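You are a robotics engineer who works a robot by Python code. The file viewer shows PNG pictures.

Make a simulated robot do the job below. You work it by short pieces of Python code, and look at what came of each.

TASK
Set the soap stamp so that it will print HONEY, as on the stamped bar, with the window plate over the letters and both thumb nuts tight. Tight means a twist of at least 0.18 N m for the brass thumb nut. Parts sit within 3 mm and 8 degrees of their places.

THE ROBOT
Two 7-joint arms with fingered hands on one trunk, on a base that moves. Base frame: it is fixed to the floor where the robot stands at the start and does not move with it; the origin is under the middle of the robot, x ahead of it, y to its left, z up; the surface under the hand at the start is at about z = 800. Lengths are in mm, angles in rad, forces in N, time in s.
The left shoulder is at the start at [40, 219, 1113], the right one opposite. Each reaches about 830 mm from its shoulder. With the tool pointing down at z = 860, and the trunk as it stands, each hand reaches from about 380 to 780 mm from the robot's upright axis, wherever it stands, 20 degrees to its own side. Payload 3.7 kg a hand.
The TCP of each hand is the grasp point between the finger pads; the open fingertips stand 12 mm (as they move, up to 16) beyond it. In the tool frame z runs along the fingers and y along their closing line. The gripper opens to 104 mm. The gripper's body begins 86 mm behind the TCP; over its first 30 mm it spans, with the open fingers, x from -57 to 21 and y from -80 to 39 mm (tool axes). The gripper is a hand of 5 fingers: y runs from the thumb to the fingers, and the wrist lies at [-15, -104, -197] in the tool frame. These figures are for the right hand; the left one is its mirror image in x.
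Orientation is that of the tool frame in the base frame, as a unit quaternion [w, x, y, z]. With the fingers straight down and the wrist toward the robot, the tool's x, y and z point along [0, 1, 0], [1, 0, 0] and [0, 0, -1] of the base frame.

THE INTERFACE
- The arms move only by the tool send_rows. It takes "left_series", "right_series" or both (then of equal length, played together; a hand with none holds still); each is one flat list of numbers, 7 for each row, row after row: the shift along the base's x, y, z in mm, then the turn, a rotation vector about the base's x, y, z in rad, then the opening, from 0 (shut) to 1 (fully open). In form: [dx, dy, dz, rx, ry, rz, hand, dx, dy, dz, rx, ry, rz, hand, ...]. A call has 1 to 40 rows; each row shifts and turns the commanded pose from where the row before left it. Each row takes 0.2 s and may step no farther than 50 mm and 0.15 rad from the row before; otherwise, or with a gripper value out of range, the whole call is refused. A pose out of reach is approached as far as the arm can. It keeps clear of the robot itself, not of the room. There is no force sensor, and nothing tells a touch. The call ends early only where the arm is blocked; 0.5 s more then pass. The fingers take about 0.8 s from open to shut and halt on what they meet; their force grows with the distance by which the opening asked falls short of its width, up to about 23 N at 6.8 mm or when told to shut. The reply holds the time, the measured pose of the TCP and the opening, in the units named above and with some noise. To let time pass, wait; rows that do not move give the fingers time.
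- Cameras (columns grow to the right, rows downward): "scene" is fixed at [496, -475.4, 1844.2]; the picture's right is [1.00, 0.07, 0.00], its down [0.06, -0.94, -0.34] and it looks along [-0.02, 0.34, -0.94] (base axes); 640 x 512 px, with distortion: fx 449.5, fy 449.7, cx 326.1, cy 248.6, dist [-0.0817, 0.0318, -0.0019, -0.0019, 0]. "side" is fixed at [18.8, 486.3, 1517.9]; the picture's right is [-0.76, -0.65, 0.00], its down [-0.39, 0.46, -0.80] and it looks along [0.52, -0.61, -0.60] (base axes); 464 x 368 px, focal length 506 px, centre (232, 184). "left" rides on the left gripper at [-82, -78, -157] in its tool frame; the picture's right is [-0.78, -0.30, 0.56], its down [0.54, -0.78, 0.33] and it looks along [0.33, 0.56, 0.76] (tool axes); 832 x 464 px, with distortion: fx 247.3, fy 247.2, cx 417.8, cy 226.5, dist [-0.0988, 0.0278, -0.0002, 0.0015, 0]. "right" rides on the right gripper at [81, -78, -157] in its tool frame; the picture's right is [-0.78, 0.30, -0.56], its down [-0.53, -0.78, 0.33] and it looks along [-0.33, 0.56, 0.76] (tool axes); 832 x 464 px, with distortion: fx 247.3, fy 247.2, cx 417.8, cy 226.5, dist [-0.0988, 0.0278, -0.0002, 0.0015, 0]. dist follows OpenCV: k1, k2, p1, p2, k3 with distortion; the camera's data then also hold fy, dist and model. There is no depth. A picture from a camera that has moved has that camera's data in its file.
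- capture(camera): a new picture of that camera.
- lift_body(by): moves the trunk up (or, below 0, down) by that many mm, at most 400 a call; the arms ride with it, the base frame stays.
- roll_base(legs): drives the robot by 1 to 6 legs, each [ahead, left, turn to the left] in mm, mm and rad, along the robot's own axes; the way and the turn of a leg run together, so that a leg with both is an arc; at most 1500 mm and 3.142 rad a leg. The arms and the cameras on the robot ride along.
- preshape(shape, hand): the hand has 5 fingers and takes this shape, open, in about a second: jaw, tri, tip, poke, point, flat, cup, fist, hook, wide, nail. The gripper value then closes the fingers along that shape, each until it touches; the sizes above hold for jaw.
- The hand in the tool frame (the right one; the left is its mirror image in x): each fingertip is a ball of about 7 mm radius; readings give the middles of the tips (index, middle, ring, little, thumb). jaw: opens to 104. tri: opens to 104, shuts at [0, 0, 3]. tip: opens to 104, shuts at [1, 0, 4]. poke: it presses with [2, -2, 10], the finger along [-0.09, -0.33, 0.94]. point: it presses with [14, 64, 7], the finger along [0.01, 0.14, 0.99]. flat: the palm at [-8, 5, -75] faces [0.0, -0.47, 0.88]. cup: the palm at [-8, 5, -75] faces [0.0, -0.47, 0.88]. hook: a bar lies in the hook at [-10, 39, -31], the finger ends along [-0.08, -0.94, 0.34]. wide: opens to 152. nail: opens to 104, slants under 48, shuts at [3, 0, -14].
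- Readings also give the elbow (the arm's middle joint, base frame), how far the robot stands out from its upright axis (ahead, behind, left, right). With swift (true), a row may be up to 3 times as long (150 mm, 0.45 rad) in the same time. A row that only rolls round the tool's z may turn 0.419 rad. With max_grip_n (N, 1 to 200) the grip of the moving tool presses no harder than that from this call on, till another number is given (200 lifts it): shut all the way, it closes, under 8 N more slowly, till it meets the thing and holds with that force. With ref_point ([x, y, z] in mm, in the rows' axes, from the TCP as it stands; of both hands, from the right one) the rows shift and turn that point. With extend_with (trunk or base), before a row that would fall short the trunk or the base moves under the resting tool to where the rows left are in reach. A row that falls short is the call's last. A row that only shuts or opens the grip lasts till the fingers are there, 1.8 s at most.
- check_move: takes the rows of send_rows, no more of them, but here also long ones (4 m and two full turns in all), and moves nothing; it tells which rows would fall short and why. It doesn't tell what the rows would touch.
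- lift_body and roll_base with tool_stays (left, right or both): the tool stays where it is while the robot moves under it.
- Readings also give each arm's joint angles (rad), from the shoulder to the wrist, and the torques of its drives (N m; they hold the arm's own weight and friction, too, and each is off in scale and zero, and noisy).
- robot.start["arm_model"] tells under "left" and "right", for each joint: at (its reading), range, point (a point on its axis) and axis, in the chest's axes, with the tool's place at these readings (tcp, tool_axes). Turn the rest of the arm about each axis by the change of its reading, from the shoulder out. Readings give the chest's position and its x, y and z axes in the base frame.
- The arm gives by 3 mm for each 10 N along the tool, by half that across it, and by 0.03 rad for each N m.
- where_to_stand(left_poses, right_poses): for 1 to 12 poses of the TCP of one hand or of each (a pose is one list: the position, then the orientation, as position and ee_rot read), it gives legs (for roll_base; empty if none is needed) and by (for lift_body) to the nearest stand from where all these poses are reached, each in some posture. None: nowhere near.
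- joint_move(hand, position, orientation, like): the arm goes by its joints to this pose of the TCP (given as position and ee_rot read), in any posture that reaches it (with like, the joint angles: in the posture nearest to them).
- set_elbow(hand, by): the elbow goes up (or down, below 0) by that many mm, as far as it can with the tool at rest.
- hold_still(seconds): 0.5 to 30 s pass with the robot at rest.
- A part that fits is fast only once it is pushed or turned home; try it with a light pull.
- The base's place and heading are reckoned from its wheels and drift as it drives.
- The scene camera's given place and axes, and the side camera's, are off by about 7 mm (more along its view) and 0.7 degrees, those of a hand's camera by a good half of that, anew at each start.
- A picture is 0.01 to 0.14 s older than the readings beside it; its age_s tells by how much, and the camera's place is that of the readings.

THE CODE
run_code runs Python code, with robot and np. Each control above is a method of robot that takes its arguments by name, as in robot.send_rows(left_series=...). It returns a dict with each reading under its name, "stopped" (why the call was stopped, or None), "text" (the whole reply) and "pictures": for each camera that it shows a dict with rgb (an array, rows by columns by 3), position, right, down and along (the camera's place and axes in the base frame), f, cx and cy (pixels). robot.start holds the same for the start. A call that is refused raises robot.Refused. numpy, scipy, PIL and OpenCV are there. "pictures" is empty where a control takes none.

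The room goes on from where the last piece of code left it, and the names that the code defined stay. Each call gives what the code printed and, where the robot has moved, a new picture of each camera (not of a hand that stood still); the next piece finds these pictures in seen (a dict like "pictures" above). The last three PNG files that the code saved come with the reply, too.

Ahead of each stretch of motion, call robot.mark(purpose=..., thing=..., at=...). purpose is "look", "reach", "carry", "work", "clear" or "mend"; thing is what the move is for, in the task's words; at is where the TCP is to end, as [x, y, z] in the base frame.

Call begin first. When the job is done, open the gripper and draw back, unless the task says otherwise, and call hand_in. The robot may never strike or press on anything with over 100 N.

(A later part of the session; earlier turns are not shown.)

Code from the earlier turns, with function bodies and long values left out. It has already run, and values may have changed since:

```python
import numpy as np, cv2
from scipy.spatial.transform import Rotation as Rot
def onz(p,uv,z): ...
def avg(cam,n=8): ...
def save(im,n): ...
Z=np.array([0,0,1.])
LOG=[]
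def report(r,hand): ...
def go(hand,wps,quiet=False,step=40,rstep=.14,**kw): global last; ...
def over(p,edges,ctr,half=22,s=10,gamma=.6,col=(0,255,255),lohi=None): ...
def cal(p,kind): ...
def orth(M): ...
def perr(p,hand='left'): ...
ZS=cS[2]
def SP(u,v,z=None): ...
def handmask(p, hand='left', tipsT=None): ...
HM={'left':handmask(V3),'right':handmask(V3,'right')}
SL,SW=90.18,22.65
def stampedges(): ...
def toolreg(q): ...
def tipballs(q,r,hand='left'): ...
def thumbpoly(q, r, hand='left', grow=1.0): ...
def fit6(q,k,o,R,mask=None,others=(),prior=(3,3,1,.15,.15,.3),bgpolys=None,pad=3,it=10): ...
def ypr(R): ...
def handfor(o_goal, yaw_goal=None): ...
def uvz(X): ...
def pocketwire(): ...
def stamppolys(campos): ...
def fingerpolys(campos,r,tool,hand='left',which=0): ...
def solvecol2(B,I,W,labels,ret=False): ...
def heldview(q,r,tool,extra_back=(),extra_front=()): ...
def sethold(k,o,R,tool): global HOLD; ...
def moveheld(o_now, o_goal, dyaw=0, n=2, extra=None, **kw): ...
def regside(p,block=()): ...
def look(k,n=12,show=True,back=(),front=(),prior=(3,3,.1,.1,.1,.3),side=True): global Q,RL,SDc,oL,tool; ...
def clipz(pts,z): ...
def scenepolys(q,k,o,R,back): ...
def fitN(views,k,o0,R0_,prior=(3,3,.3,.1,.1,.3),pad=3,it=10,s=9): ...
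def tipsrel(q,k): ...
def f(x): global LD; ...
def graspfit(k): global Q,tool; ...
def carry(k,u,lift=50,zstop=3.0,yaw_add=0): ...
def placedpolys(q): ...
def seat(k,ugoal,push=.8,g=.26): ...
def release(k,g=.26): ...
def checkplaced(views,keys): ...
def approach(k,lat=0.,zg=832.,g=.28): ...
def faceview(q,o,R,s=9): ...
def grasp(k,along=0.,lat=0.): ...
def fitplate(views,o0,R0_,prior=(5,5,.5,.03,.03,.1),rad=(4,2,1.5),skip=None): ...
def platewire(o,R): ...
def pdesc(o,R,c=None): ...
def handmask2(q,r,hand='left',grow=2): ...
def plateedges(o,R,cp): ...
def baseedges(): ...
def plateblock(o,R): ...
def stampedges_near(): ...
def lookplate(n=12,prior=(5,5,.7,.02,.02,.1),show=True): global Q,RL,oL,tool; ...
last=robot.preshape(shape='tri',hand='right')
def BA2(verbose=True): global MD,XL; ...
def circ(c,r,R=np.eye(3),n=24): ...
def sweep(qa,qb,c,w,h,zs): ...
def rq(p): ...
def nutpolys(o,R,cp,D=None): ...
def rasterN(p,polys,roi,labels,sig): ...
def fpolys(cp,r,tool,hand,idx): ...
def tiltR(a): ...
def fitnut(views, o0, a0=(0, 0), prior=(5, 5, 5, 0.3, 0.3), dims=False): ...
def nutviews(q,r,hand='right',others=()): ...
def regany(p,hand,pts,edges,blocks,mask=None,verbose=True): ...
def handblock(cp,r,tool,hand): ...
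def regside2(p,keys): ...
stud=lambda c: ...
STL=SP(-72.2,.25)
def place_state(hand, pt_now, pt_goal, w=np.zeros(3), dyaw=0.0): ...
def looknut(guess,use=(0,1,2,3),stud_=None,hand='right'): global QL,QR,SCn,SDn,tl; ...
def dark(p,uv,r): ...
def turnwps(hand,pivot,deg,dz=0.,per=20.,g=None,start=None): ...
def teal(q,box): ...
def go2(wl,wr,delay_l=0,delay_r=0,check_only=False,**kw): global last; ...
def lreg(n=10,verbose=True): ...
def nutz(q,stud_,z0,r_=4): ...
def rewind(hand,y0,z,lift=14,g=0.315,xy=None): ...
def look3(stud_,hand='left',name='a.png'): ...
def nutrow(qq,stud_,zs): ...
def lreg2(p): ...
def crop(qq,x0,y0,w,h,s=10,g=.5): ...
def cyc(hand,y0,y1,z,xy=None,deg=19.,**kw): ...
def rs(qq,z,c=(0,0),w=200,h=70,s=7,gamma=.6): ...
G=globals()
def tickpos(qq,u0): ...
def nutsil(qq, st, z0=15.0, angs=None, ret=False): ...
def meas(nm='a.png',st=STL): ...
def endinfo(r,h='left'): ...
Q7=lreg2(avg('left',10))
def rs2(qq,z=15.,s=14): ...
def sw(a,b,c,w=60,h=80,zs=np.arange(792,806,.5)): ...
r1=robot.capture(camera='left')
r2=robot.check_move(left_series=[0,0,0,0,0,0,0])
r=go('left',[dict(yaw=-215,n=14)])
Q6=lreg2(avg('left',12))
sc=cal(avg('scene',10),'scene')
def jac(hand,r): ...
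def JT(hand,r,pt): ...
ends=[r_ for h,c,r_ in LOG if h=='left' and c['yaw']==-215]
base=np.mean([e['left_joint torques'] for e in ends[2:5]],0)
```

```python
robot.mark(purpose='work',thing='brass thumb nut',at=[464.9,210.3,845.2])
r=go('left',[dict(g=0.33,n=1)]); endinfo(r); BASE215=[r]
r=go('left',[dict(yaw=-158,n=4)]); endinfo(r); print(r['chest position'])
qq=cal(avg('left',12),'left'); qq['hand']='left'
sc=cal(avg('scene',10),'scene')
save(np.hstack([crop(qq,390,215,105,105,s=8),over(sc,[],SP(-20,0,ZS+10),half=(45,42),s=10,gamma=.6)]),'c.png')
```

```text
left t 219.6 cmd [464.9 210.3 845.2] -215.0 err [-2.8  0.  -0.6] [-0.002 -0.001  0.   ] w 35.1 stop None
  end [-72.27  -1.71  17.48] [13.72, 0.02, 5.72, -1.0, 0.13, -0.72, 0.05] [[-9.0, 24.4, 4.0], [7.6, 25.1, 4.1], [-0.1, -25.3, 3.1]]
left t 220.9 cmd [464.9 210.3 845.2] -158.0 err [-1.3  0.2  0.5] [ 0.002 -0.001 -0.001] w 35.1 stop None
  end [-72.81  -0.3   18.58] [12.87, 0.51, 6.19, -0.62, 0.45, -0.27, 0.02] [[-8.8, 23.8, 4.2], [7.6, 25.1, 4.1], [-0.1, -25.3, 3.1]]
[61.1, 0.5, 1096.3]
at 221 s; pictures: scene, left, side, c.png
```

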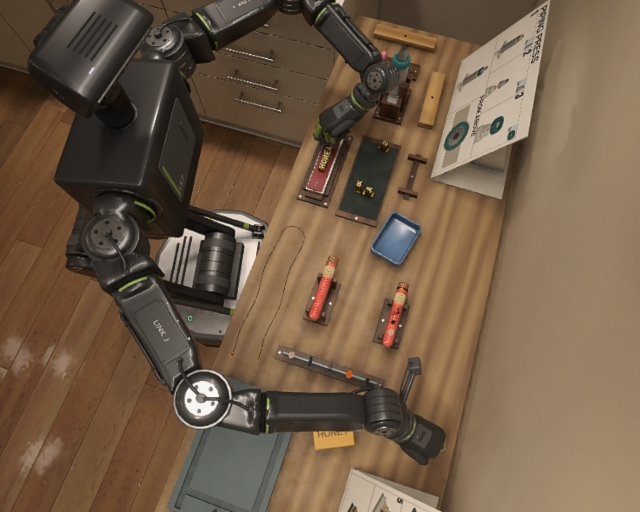

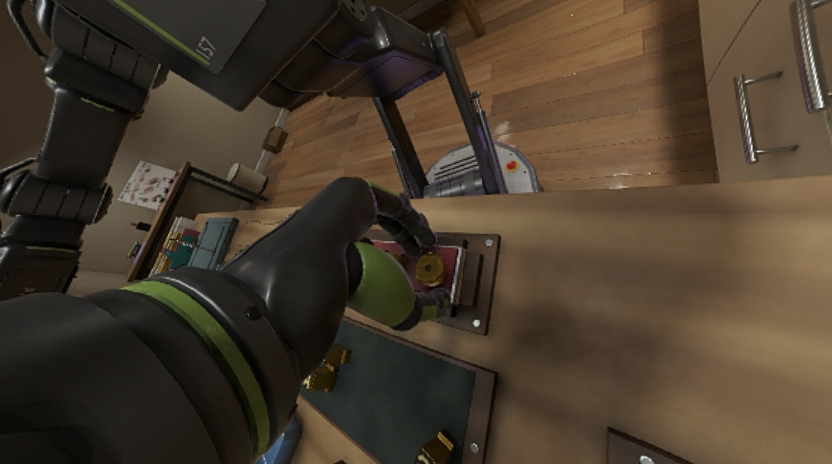

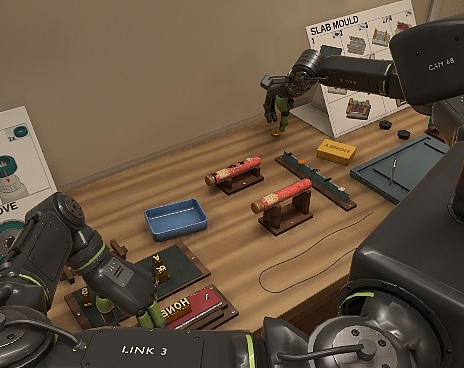

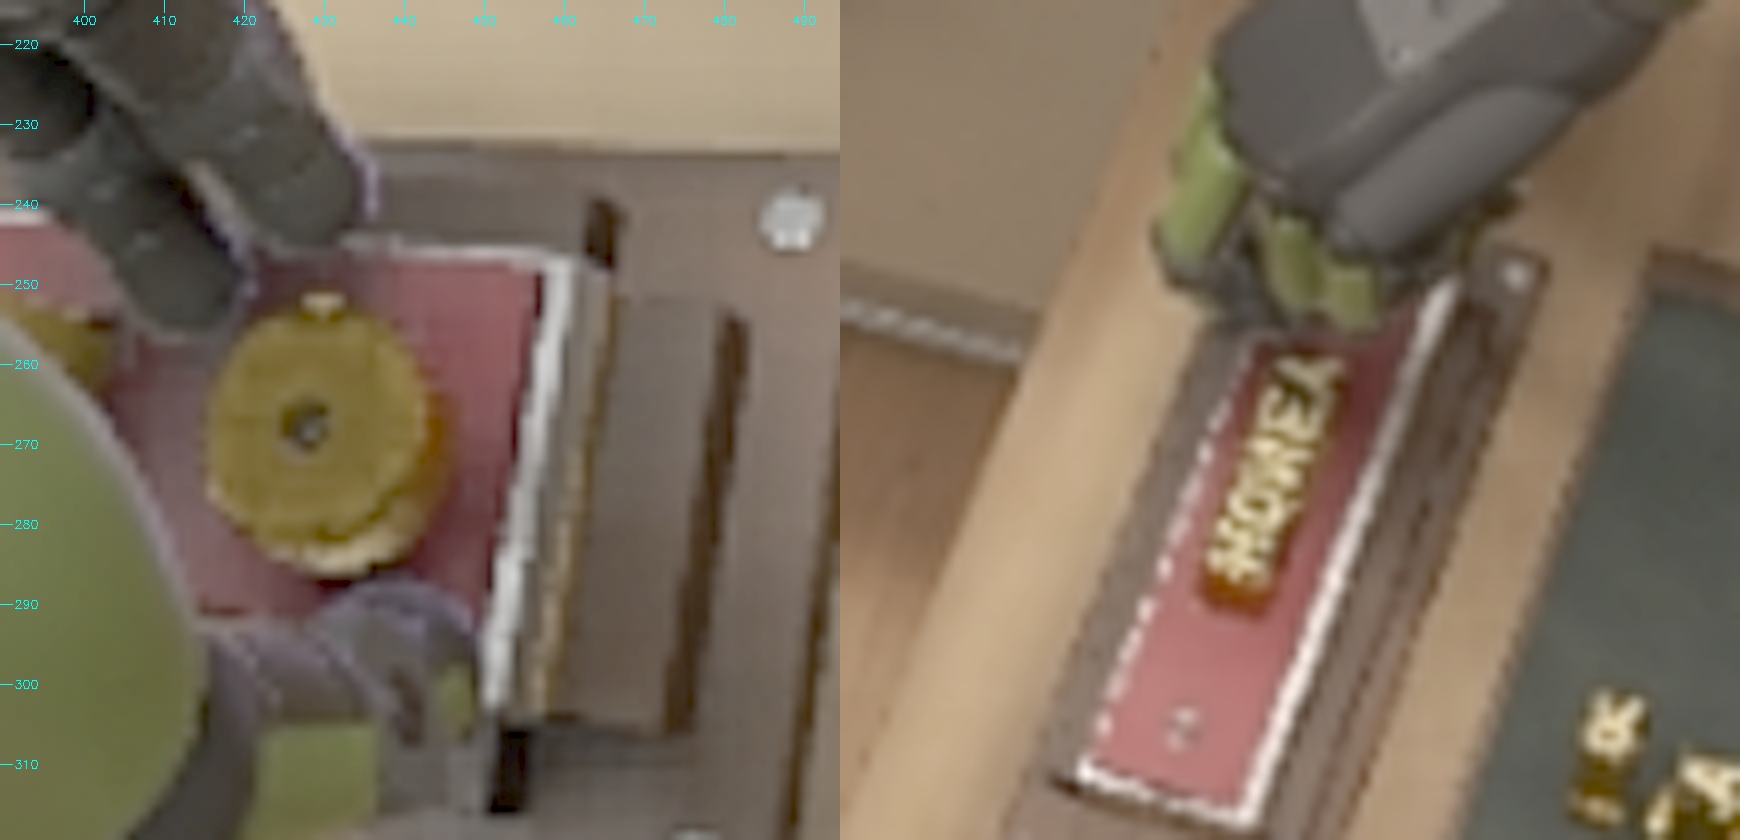

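```python
def wrench(hand,e,base,pt):
    J=JT(hand,e,pt); d=np.array(e[hand+'_joint torques'])-base; sg=np.array([.6,.6,.5,.4,.2,.15,.04])
    A_=J[:,[0,1,2,5]]/sg[:,None]; return np.linalg.lstsq(A_,d/sg,rcond=None)[0].round(2)
r=go('left',[dict(g=0,n=1)],max_grip_n=24); endinfo(r)
QA=cal(avg('left',8),'left')
r=go('left',[dict(yaw=-215,n=6)]); endinfo(r); RT=r
base=np.mean([e['left_joint torques'] for e in ends[2:4]+BASE215],0)
print(wrench('left',r,base,STL+[0,0,12]))
QB=cal(avg('left',12),'left')
save(np.hstack([crop(qq,400,225,85,95) for qq in(QA,QB)]),'c.png')
```

```text
left t 221.8 cmd [464.9 210.3 845.2] -158.0 err [-1.8 -0.7 -0.1] [-0.001  0.003  0.   ] w 22.9 stop None
  end [-71.82  -0.57  17.98] [11.77, -0.12, 5.59, -2.02, -0.1, 0.0, -0.04] [[-9.0, 19.6, 4.0], [7.3, 14.9, 3.6], [-1.4, -23.0, 2.5]]
left t 223.7 cmd [464.9 210.3 845.2] -215.0 err [-7.4 -2.1  1.8] [-0.006  0.008 -0.004] w 10.2 stop None
  end [-69.14  -5.69  19.88] [14.78, 1.85, 5.03, -4.38, -2.94, -0.24, 0.4] [[-7.1, 11.7, 3.0], [9.1, 6.4, 2.6], [8.8, 0.9, -4.0]]
[12.66  5.32 -3.08  0.01]
at 224 s; pictures: scene, left, side, c.png
```

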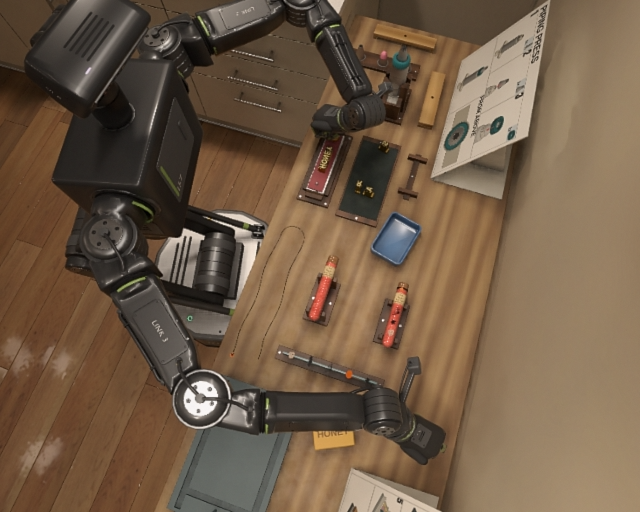

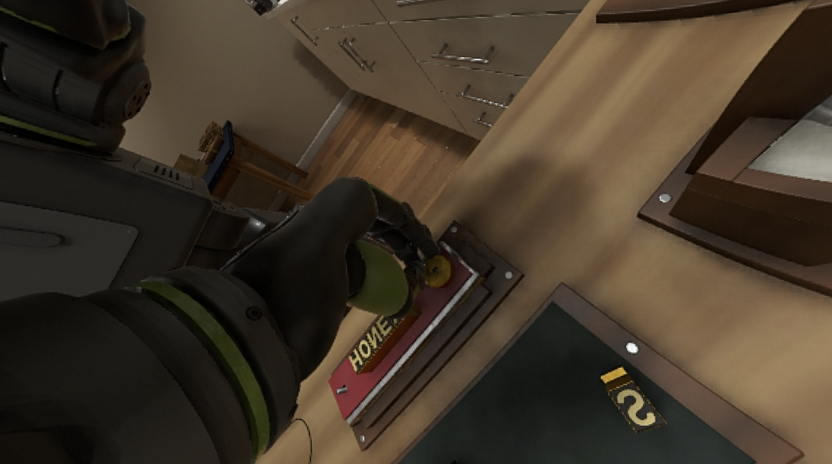

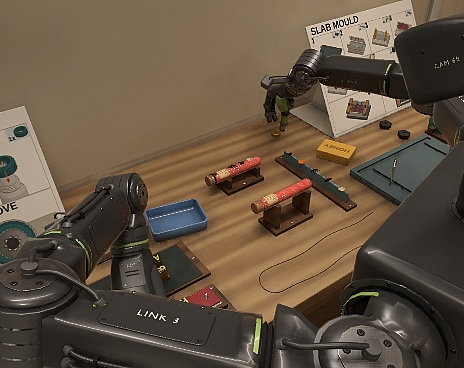

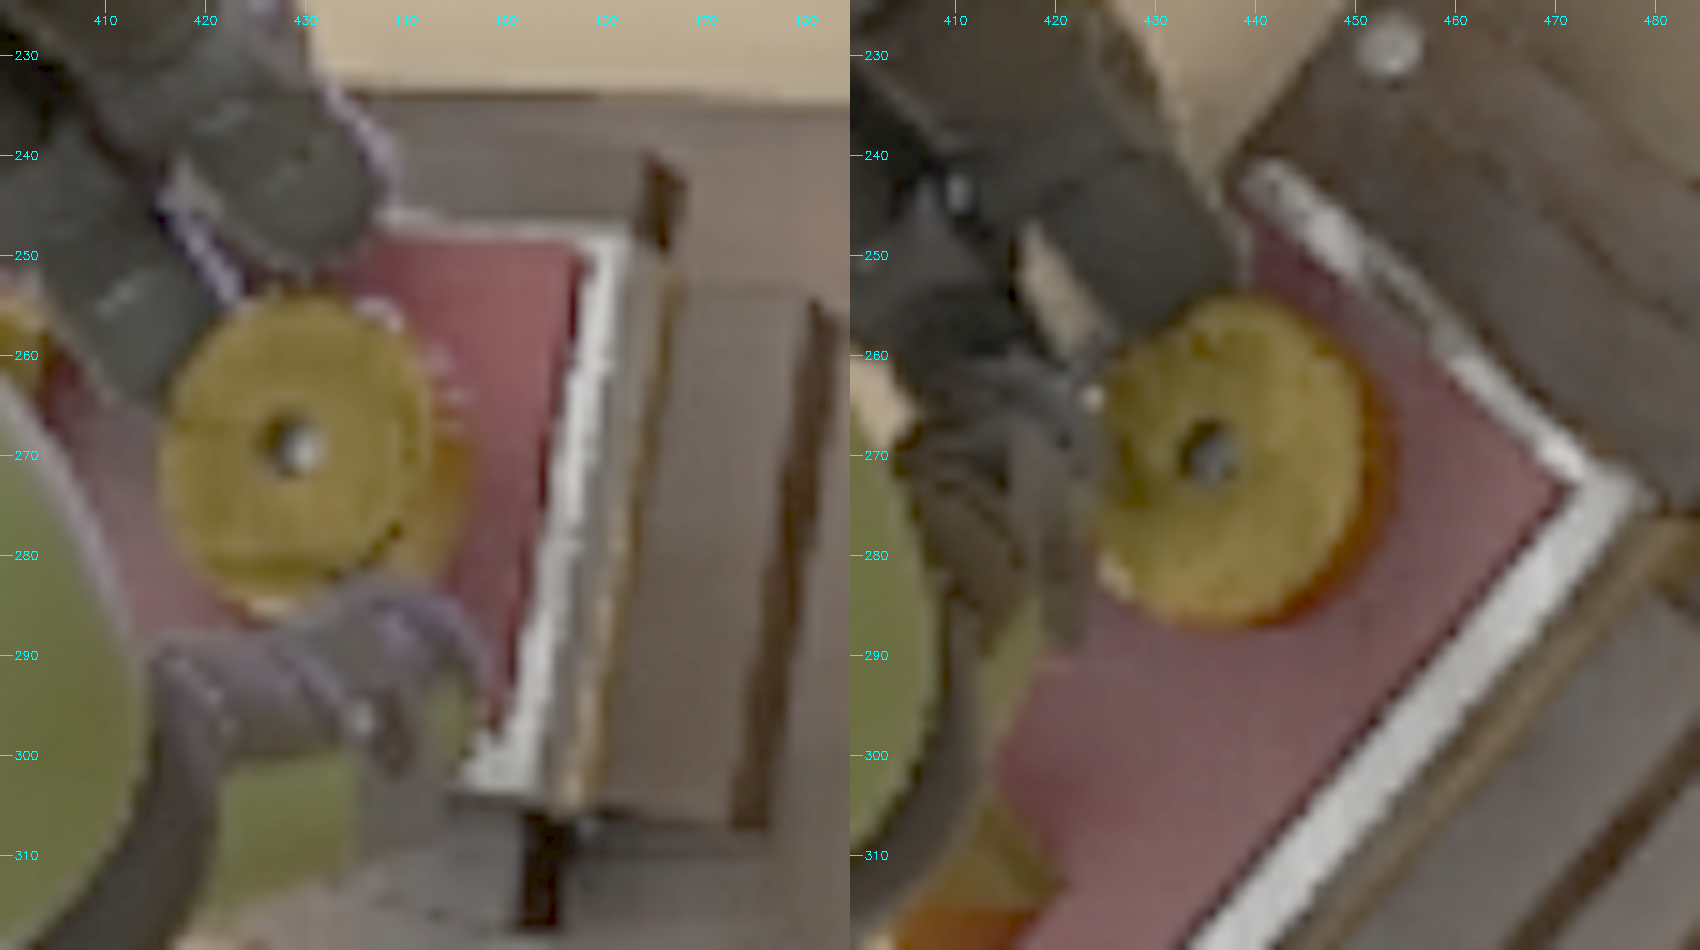

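```python
robot.mark(purpose='mend',thing='brass thumb nut',at=[465.4,210.3,846.5])
r=go('left',[dict(g=0.33,n=1),dict(p=[465.4,210.3,846.5],yaw=-208,n=1),dict(yaw=-160,n=3),dict(n=1)]); endinfo(r); print(r['chest position'])
QO=cal(avg('left',12),'left'); QO['hand']='left'; RO=r
sc=cal(avg('scene',10),'scene')
save(np.hstack([crop(QO,390,215,105,105,s=8),over(sc,[],SP(-20,0,ZS+10),half=(45,42),s=10,gamma=.6)]),'c.png')
sg=np.array([.6,.6,.5,.4,.2,.15,.04])
for h,c,e in LOG[-12:]:
    A_=JT('left',e,STL+[0,0,12])[:,[0,1,2,5]]/sg[:,None]; print(e['t'],c['yaw'],np.sqrt(np.diag(np.linalg.inv(A_.T@A_))).round(3))
```

```text
left t 226.0 cmd [465.4 210.3 846.5] -160.0 err [-1.8 -1.5 -0.7] [ 0.008  0.004 -0.004] w 35.0 stop None
  end [-71.16   0.1   18.68] [13.13, 0.65, 6.38, -0.91, 0.5, -0.41, -0.01] [[-9.7, 24.3, 4.2], [8.9, 24.0, 3.6], [-0.6, -25.2, 3.3]]
[62.2, -1.5, 1099.9]
199.5 -215.0 [0.735 0.665 1.079 0.058]
203.9 45.0 [0.957 0.624 1.376 0.059]
208.0 -215.0 [0.74  0.668 1.078 0.059]
212.3 45.0 [0.96  0.623 1.37  0.059]
213.8 45.0 [0.961 0.623 1.369 0.059]
215.1 5.0 [1.1   0.577 1.506 0.054]
218.3 -215.0 [0.74  0.672 1.077 0.059]
219.6 -215.0 [0.745 0.673 1.081 0.059]
220.9 -158.0 [0.677 0.648 1.046 0.053]
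221.8 -158.0 [0.68  0.649 1.046 0.054]
223.7 -215.0 [0.742 0.665 1.082 0.061]
226.0 -160.0 [0.687 0.639 1.045 0.054]
at 226 s; pictures: scene, left, side, c.png
```

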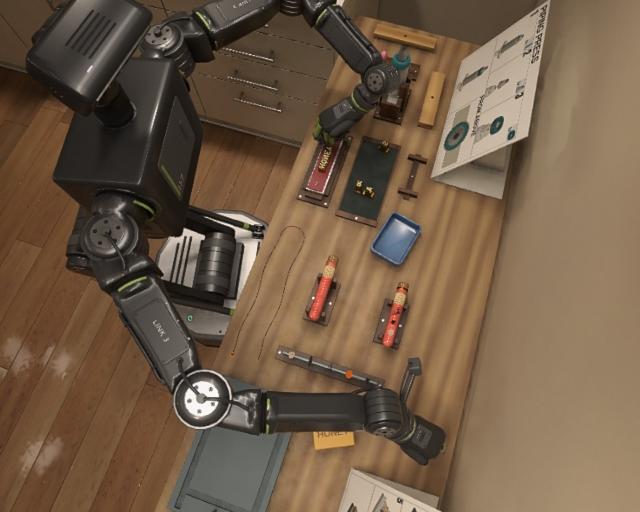

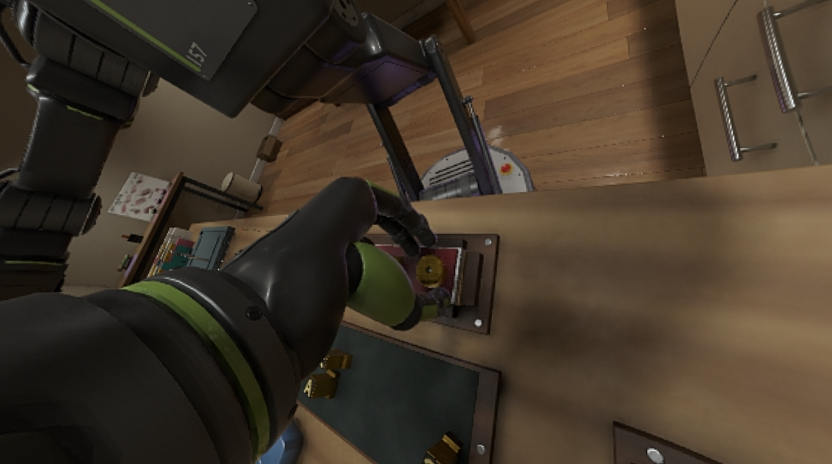

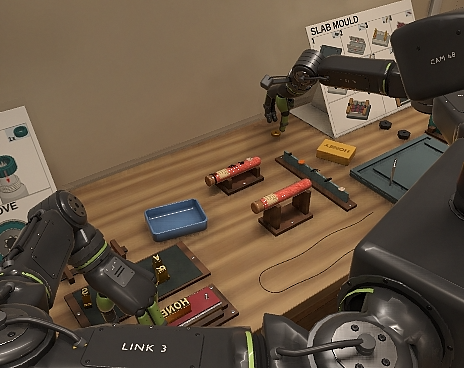

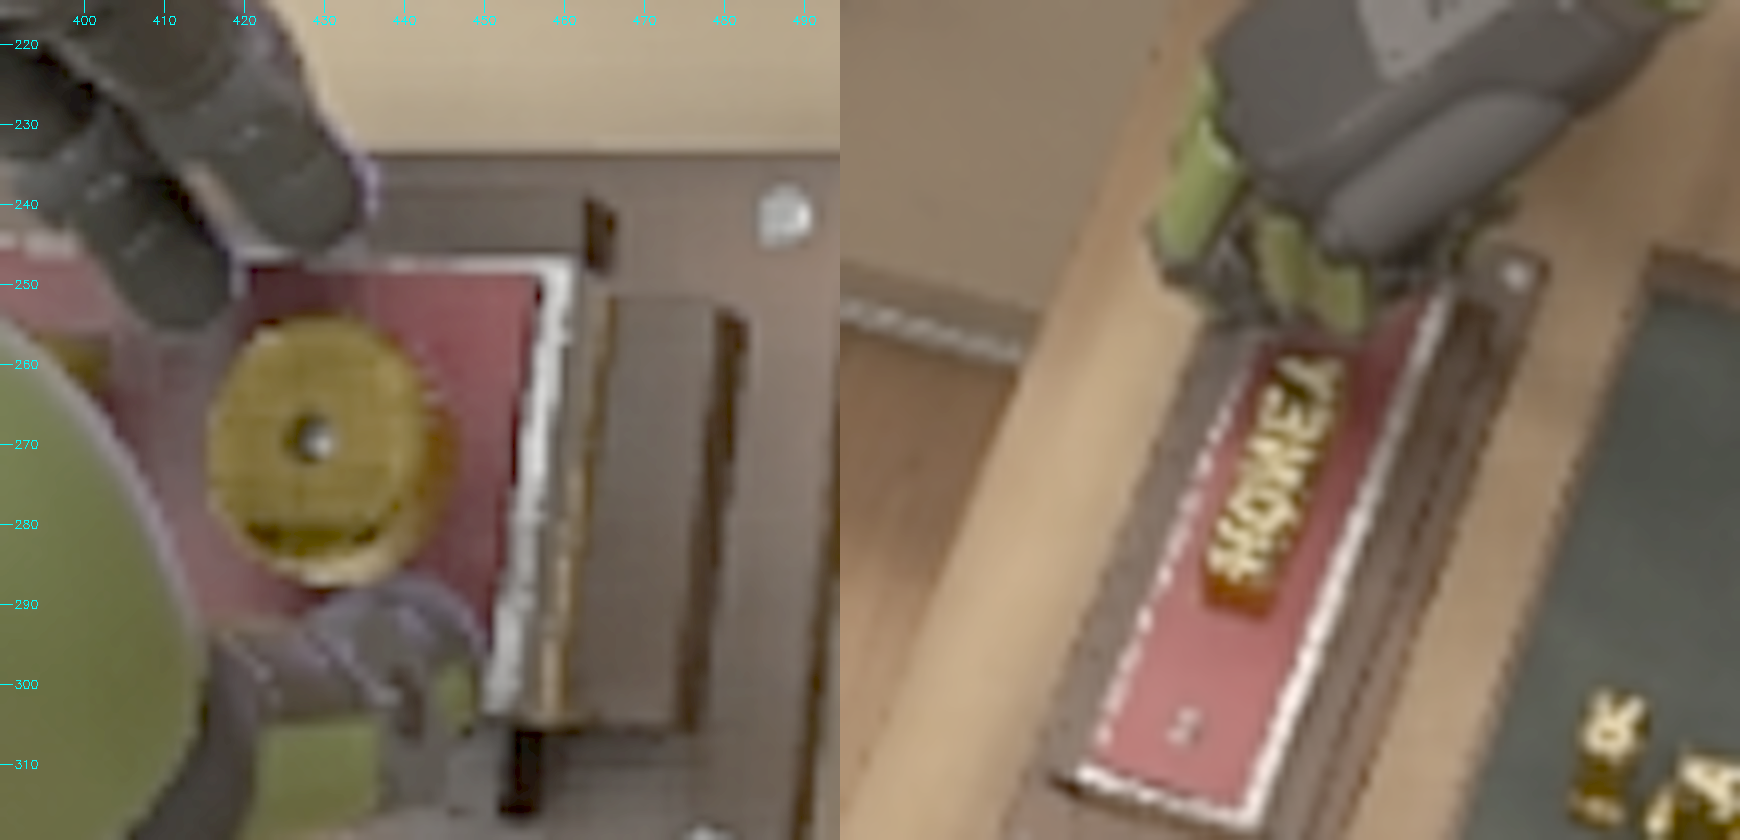

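```python
QOr=regany(avg('left',12),'left',('sb_nl','sb_fl','mat_l'),[(SP(-SL,SW),SP(-SL,-SW),8),(SP(-SL,-SW),SP(-60,-SW),6)],[],handmask2(QO,last,'left')|HM['left'])
t_,R_=toolreg(QOr); print(uvz(t_)); X=onz(QOr,np.array([428.4,269.4]),ZS+15); print(X,uvz(np.ravel(X)),R_.T@(np.ravel(X)-t_))
t_,R_=toolreg(QO); X=np.ravel(onz(QO,np.array([428.4,269.4]),ZS+15)); print(uvz(t_),uvz(X),R_.T@(X-t_))
for nm in('Q5','Q9','Q10','Q11'):
    t_,R_=toolreg(G[nm]); print(nm,(R_.T@(STL+[0,0,15]-t_)).round(1))
print(R_.round(2))
```

```text
reg [0.17 1.22 0.8 ] [-0.001   0.0002 -0.0015] {'sb_nl': 0.1, 'sb_fl': 1.0, 'mat_l': 0.6} 8 edge rms 0.16
[-72.49  -0.05  20.02]
[464.34501169 209.35452823 842.11690353] [-71.87   0.7   15.  ] [ 0.95894809 -0.27400905  5.01094426]
[-71.14  -0.07  19.33] [-70.96   0.76  15.  ] [ 0.63528173 -0.60336436  4.32967304]
Q5 [-0.5  1.6  2.8]
Q9 [-0.1  0.7  3.2]
Q10 [0.9 0.7 3.1]
Q11 [0.8 1.7 3.3]
[[-0.71  0.71  0.01]
 [ 0.71  0.71  0.  ]
 [-0.    0.   -1.  ]]
at 226 s; pictures: none, as the robot has not moved
```

```python
robot.mark(purpose='work',thing='brass thumb nut',at=[465.4,210.3,846.5])
r=go('left',[dict(g=0,n=1),dict(n=2)],max_grip_n=24); endinfo(r); RC=r
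print(wrench('left',r,np.array(RO['left_joint torques']),STL+[0,0,12]))
QA=cal(avg('left',12),'left')
save(np.hstack([crop(qq,400,225,85,95) for qq in(QO,QA)]),'c.png')
```

```text
left t 227.7 cmd [465.4 210.3 846.5] -160.0 err [-1.4 -1.1 -0.5] [ 0.004  0.002 -0.006] w 15.8 stop None
  end [-71.64   0.4   18.88] [13.53, 0.32, 6.54, -0.86, 0.51, -0.39, 0.01] [[-8.6, 13.3, 3.7], [9.1, 13.1, 4.4], [0.0, -17.6, 3.1]]
[ 0.16 -0.16  0.63  0.02]
at 228 s; pictures: scene, left, side, c.png
```

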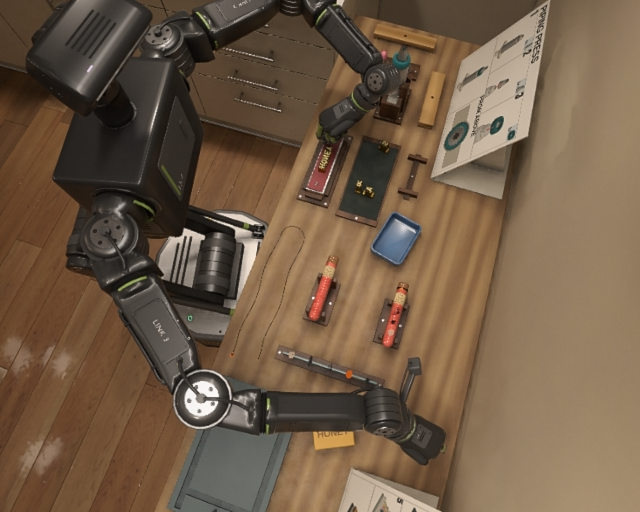

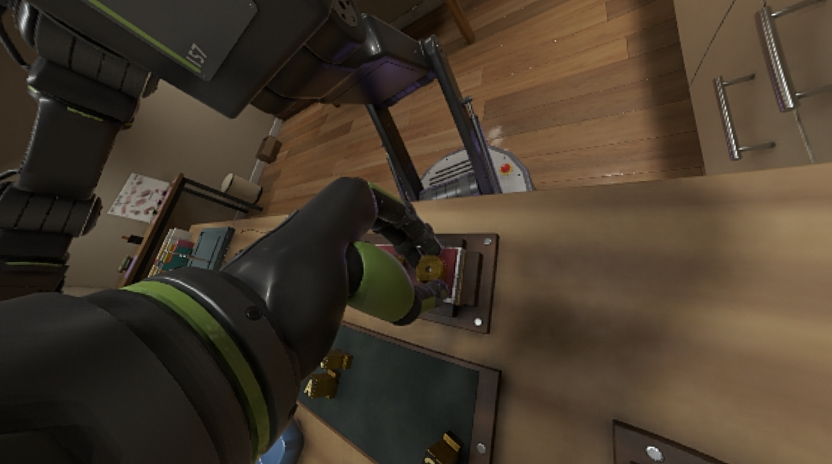

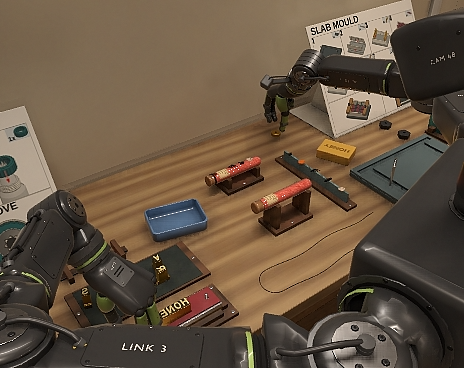

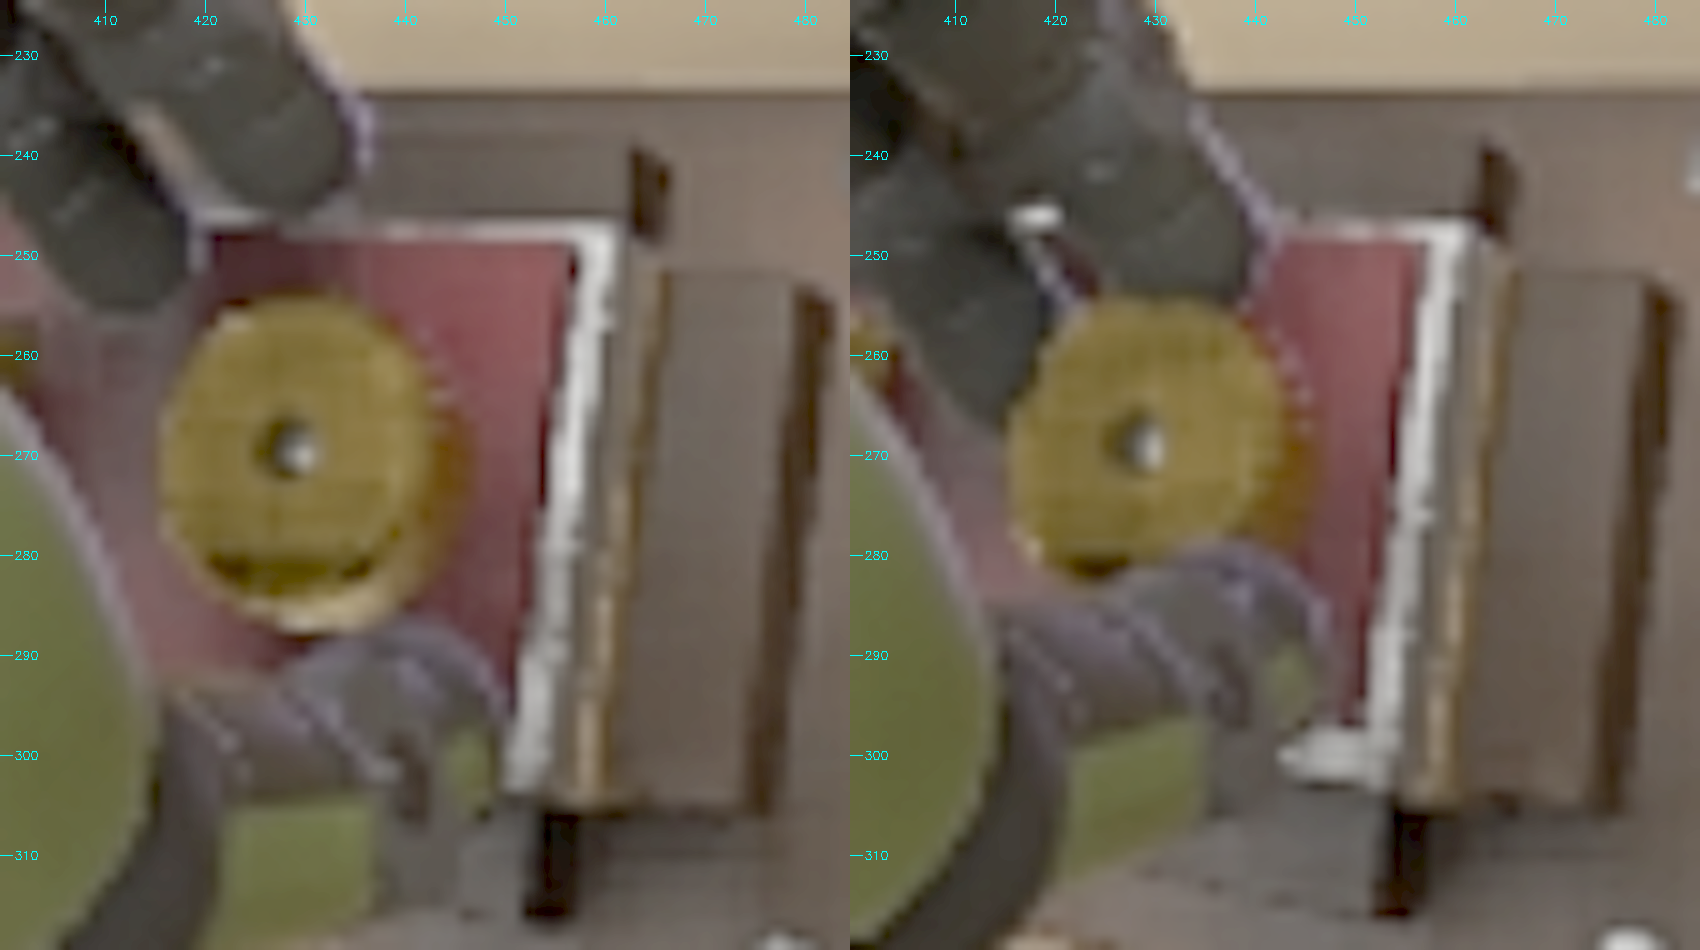

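```python
b160=np.mean([e['left_joint torques'] for e in(RO,RC)]+[[12.87,0.51,6.19,-0.62,0.45,-0.27,0.02]],0)
def bas(y): t=(y+160)/(-55.); return b160*(1-t)+base*t
r=go('left',[dict(yaw=-178,n=3)]); endinfo(r); print(wrench('left',r,bas(-178),STL+[0,0,12]))
QB=cal(avg('left',12),'left')
save(np.hstack([crop(qq,400,225,85,95) for qq in(QA,QB)]),'c.png')
```

```text
left t 228.8 cmd [465.4 210.3 846.5] -178.0 err [-2.  -1.7  0.3] [0.001 0.001 0.008] w 14.2 stop None
  end [-70.92  -0.05  19.68] [13.59, 1.61, 5.32, -1.03, -0.16, -1.25, -0.02] [[-8.0, 13.7, 3.8], [10.1, 11.1, 3.7], [-4.7, -17.8, 2.9]]
[ 0.1   3.65  1.04 -0.24]
at 229 s; pictures: scene, left, side, c.png
```

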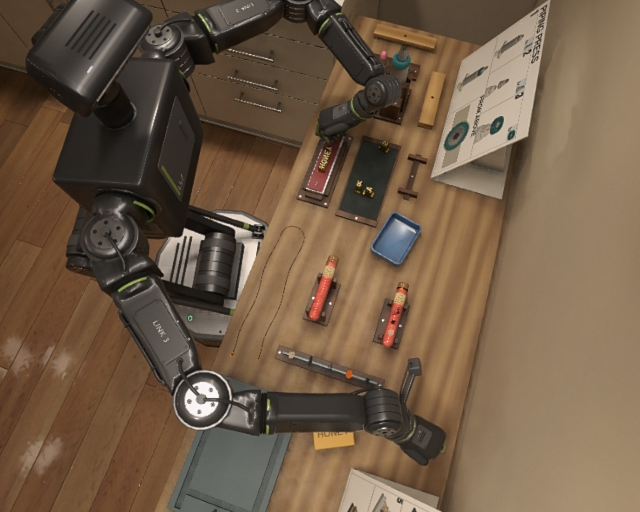

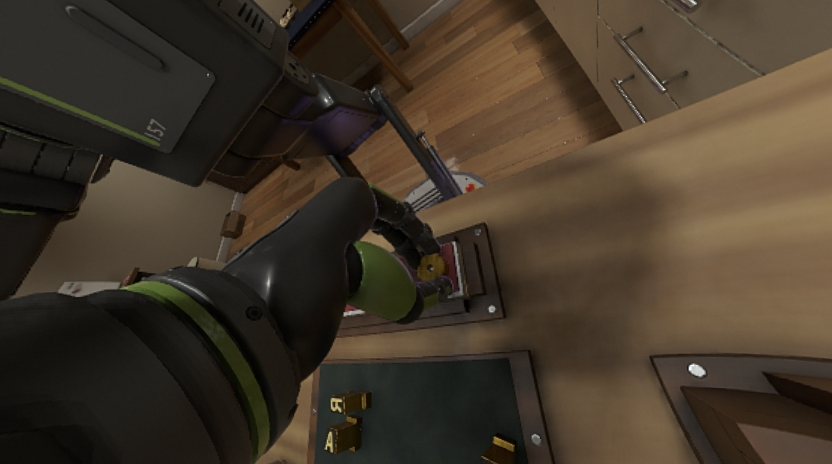

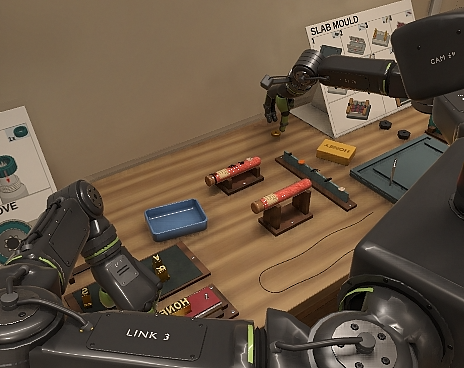

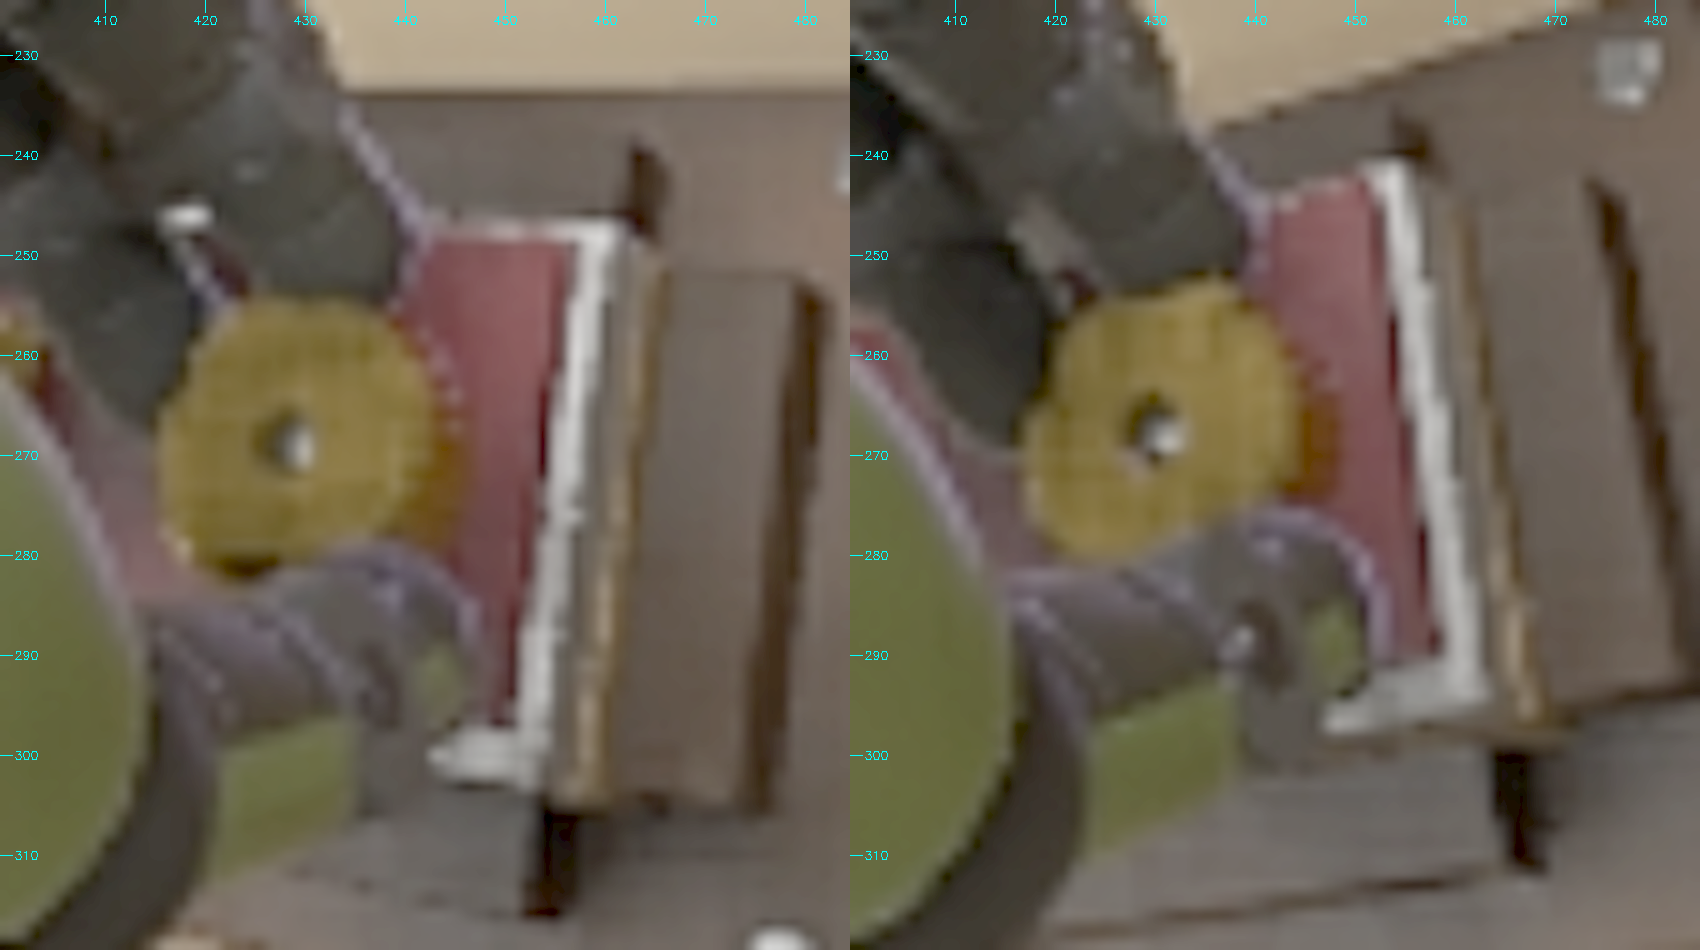

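```python
r=go('left',[dict(yaw=-190,n=2)]); endinfo(r); print(wrench('left',r,bas(-190),STL+[0,0,12])); RT2=r
QC=cal(avg('left',12),'left')
save(np.hstack([crop(qq,400,225,85,95) for qq in(QB,QC)]),'c.png')
```

```text
left t 229.7 cmd [465.4 210.3 846.5] -190.0 err [-3.3  2.6  0.6] [ 0.004 -0.002  0.006] w 14.4 stop None
  end [-74.79  -2.32  19.98] [14.12, -1.24, 6.66, -1.14, 0.46, -0.12, -0.17] [[-8.0, 11.8, 3.0], [9.3, 12.7, 3.9], [-4.3, -17.4, 2.6]]
[ 1.87 -2.43  1.63 -0.12]
at 230 s; pictures: scene, left, side, c.png
```

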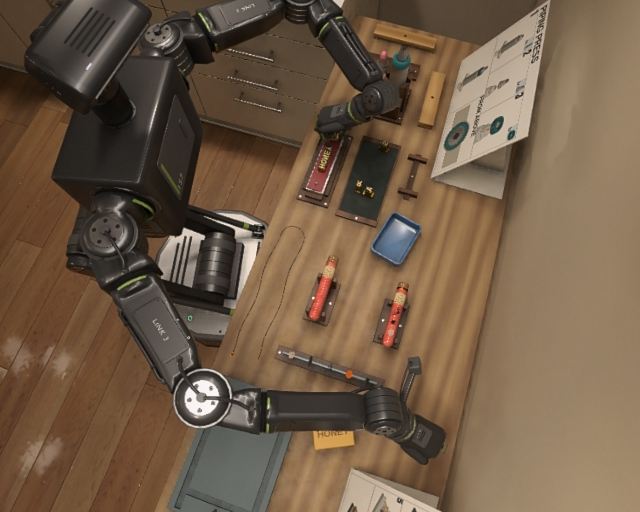

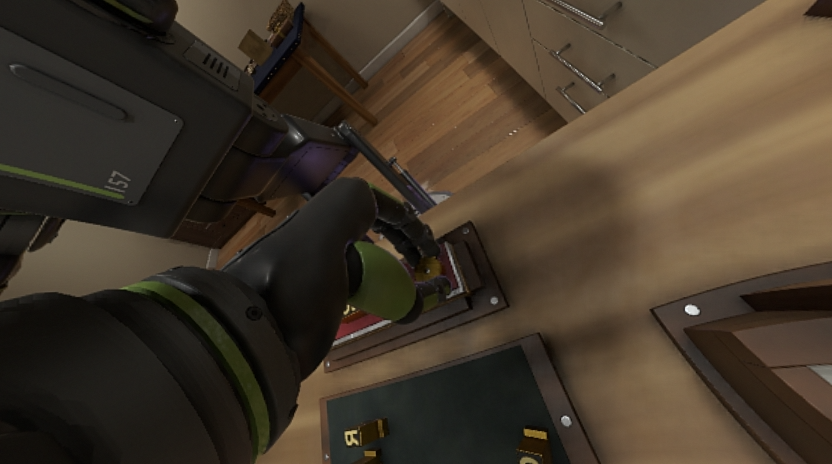

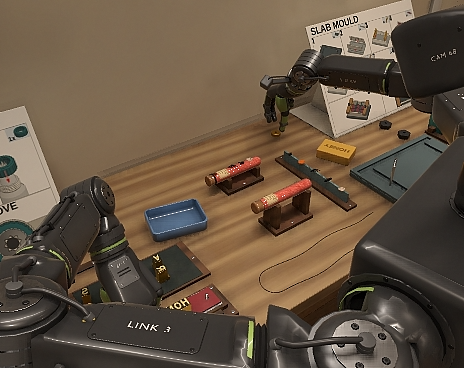

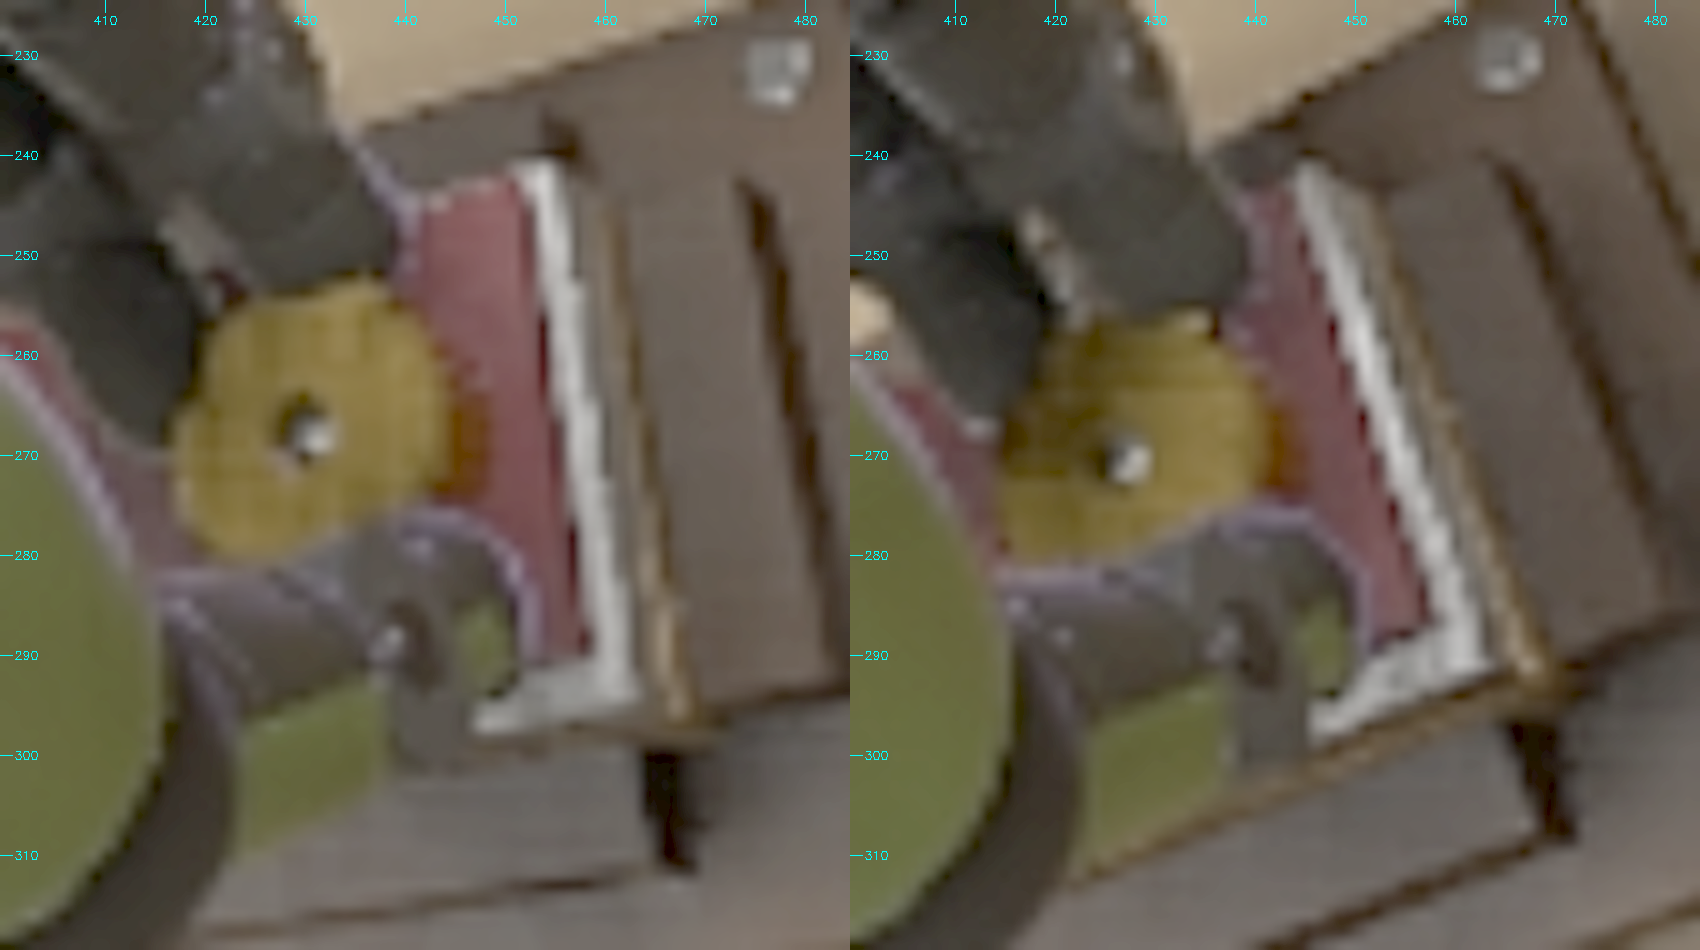

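```python
for i in range(2):
    r=robot.hold_still(seconds=0.5); last=r; report(r,'left'); endinfo(r); print(wrench('left',r,bas(-190),STL+[0,0,12]))
QD=cal(avg('left',12),'left'); QD['hand']='left'
t_,R_=toolreg(QD); E=[]
for i,rad in((0,7),(1,7),(4,8)):
    c=t_+R_@np.array(r['left_fingertips'][i]); d=c-QD['position']; d/=np.linalg.norm(d); a=np.cross(d,Z); a/=np.linalg.norm(a); E+=circ(c,rad,np.c_[a,np.cross(d,a),d])
t0,R0_=toolreg(QO); E0=[]
for i,rad in((0,7),(1,7),(4,8)):
    c=t0+R0_@np.array(RO['left_fingertips'][i]); d=c-QO['position']; d/=np.linalg.norm(d); a=np.cross(d,Z); a/=np.linalg.norm(a); E0+=circ(c,rad,np.c_[a,np.cross(d,a),d])
save(np.hstack([over(QD,E,STL+[0,0,15],half=40,s=10,gamma=.5),over(QO,E0,STL+[0,0,15],half=40,s=10,gamma=.5)]),'c.png')
```

```text
left t 230.2 cmd [465.4 210.3 846.5] -190.0 err [-3.5  2.5  0.5] [0.004 0.001 0.008] w 14.5 stop None
  end [-74.65  -2.49  19.88] [13.88, -0.75, 7.37, -1.06, 0.42, 0.05, -0.28] [[-8.0, 11.8, 3.0], [6.3, 14.6, 4.1], [-4.1, -18.1, 3.1]]
[ 2.54 -3.03  1.5  -0.22]
left t 230.7 cmd [465.4 210.3 846.5] -190.0 err [-3.3  2.5  0.6] [0.004 0.001 0.008] w 14.5 stop None
  end [-74.7   -2.3   19.98] [14.35, -0.97, 7.14, -0.93, 0.44, 0.17, -0.28] [[-8.0, 11.8, 3.0], [6.3, 14.6, 4.1], [-4.1, -18.1, 3.1]]
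[ 2.76 -3.4   1.54 -0.2 ]
at 231 s; pictures: scene, side, c.png
```

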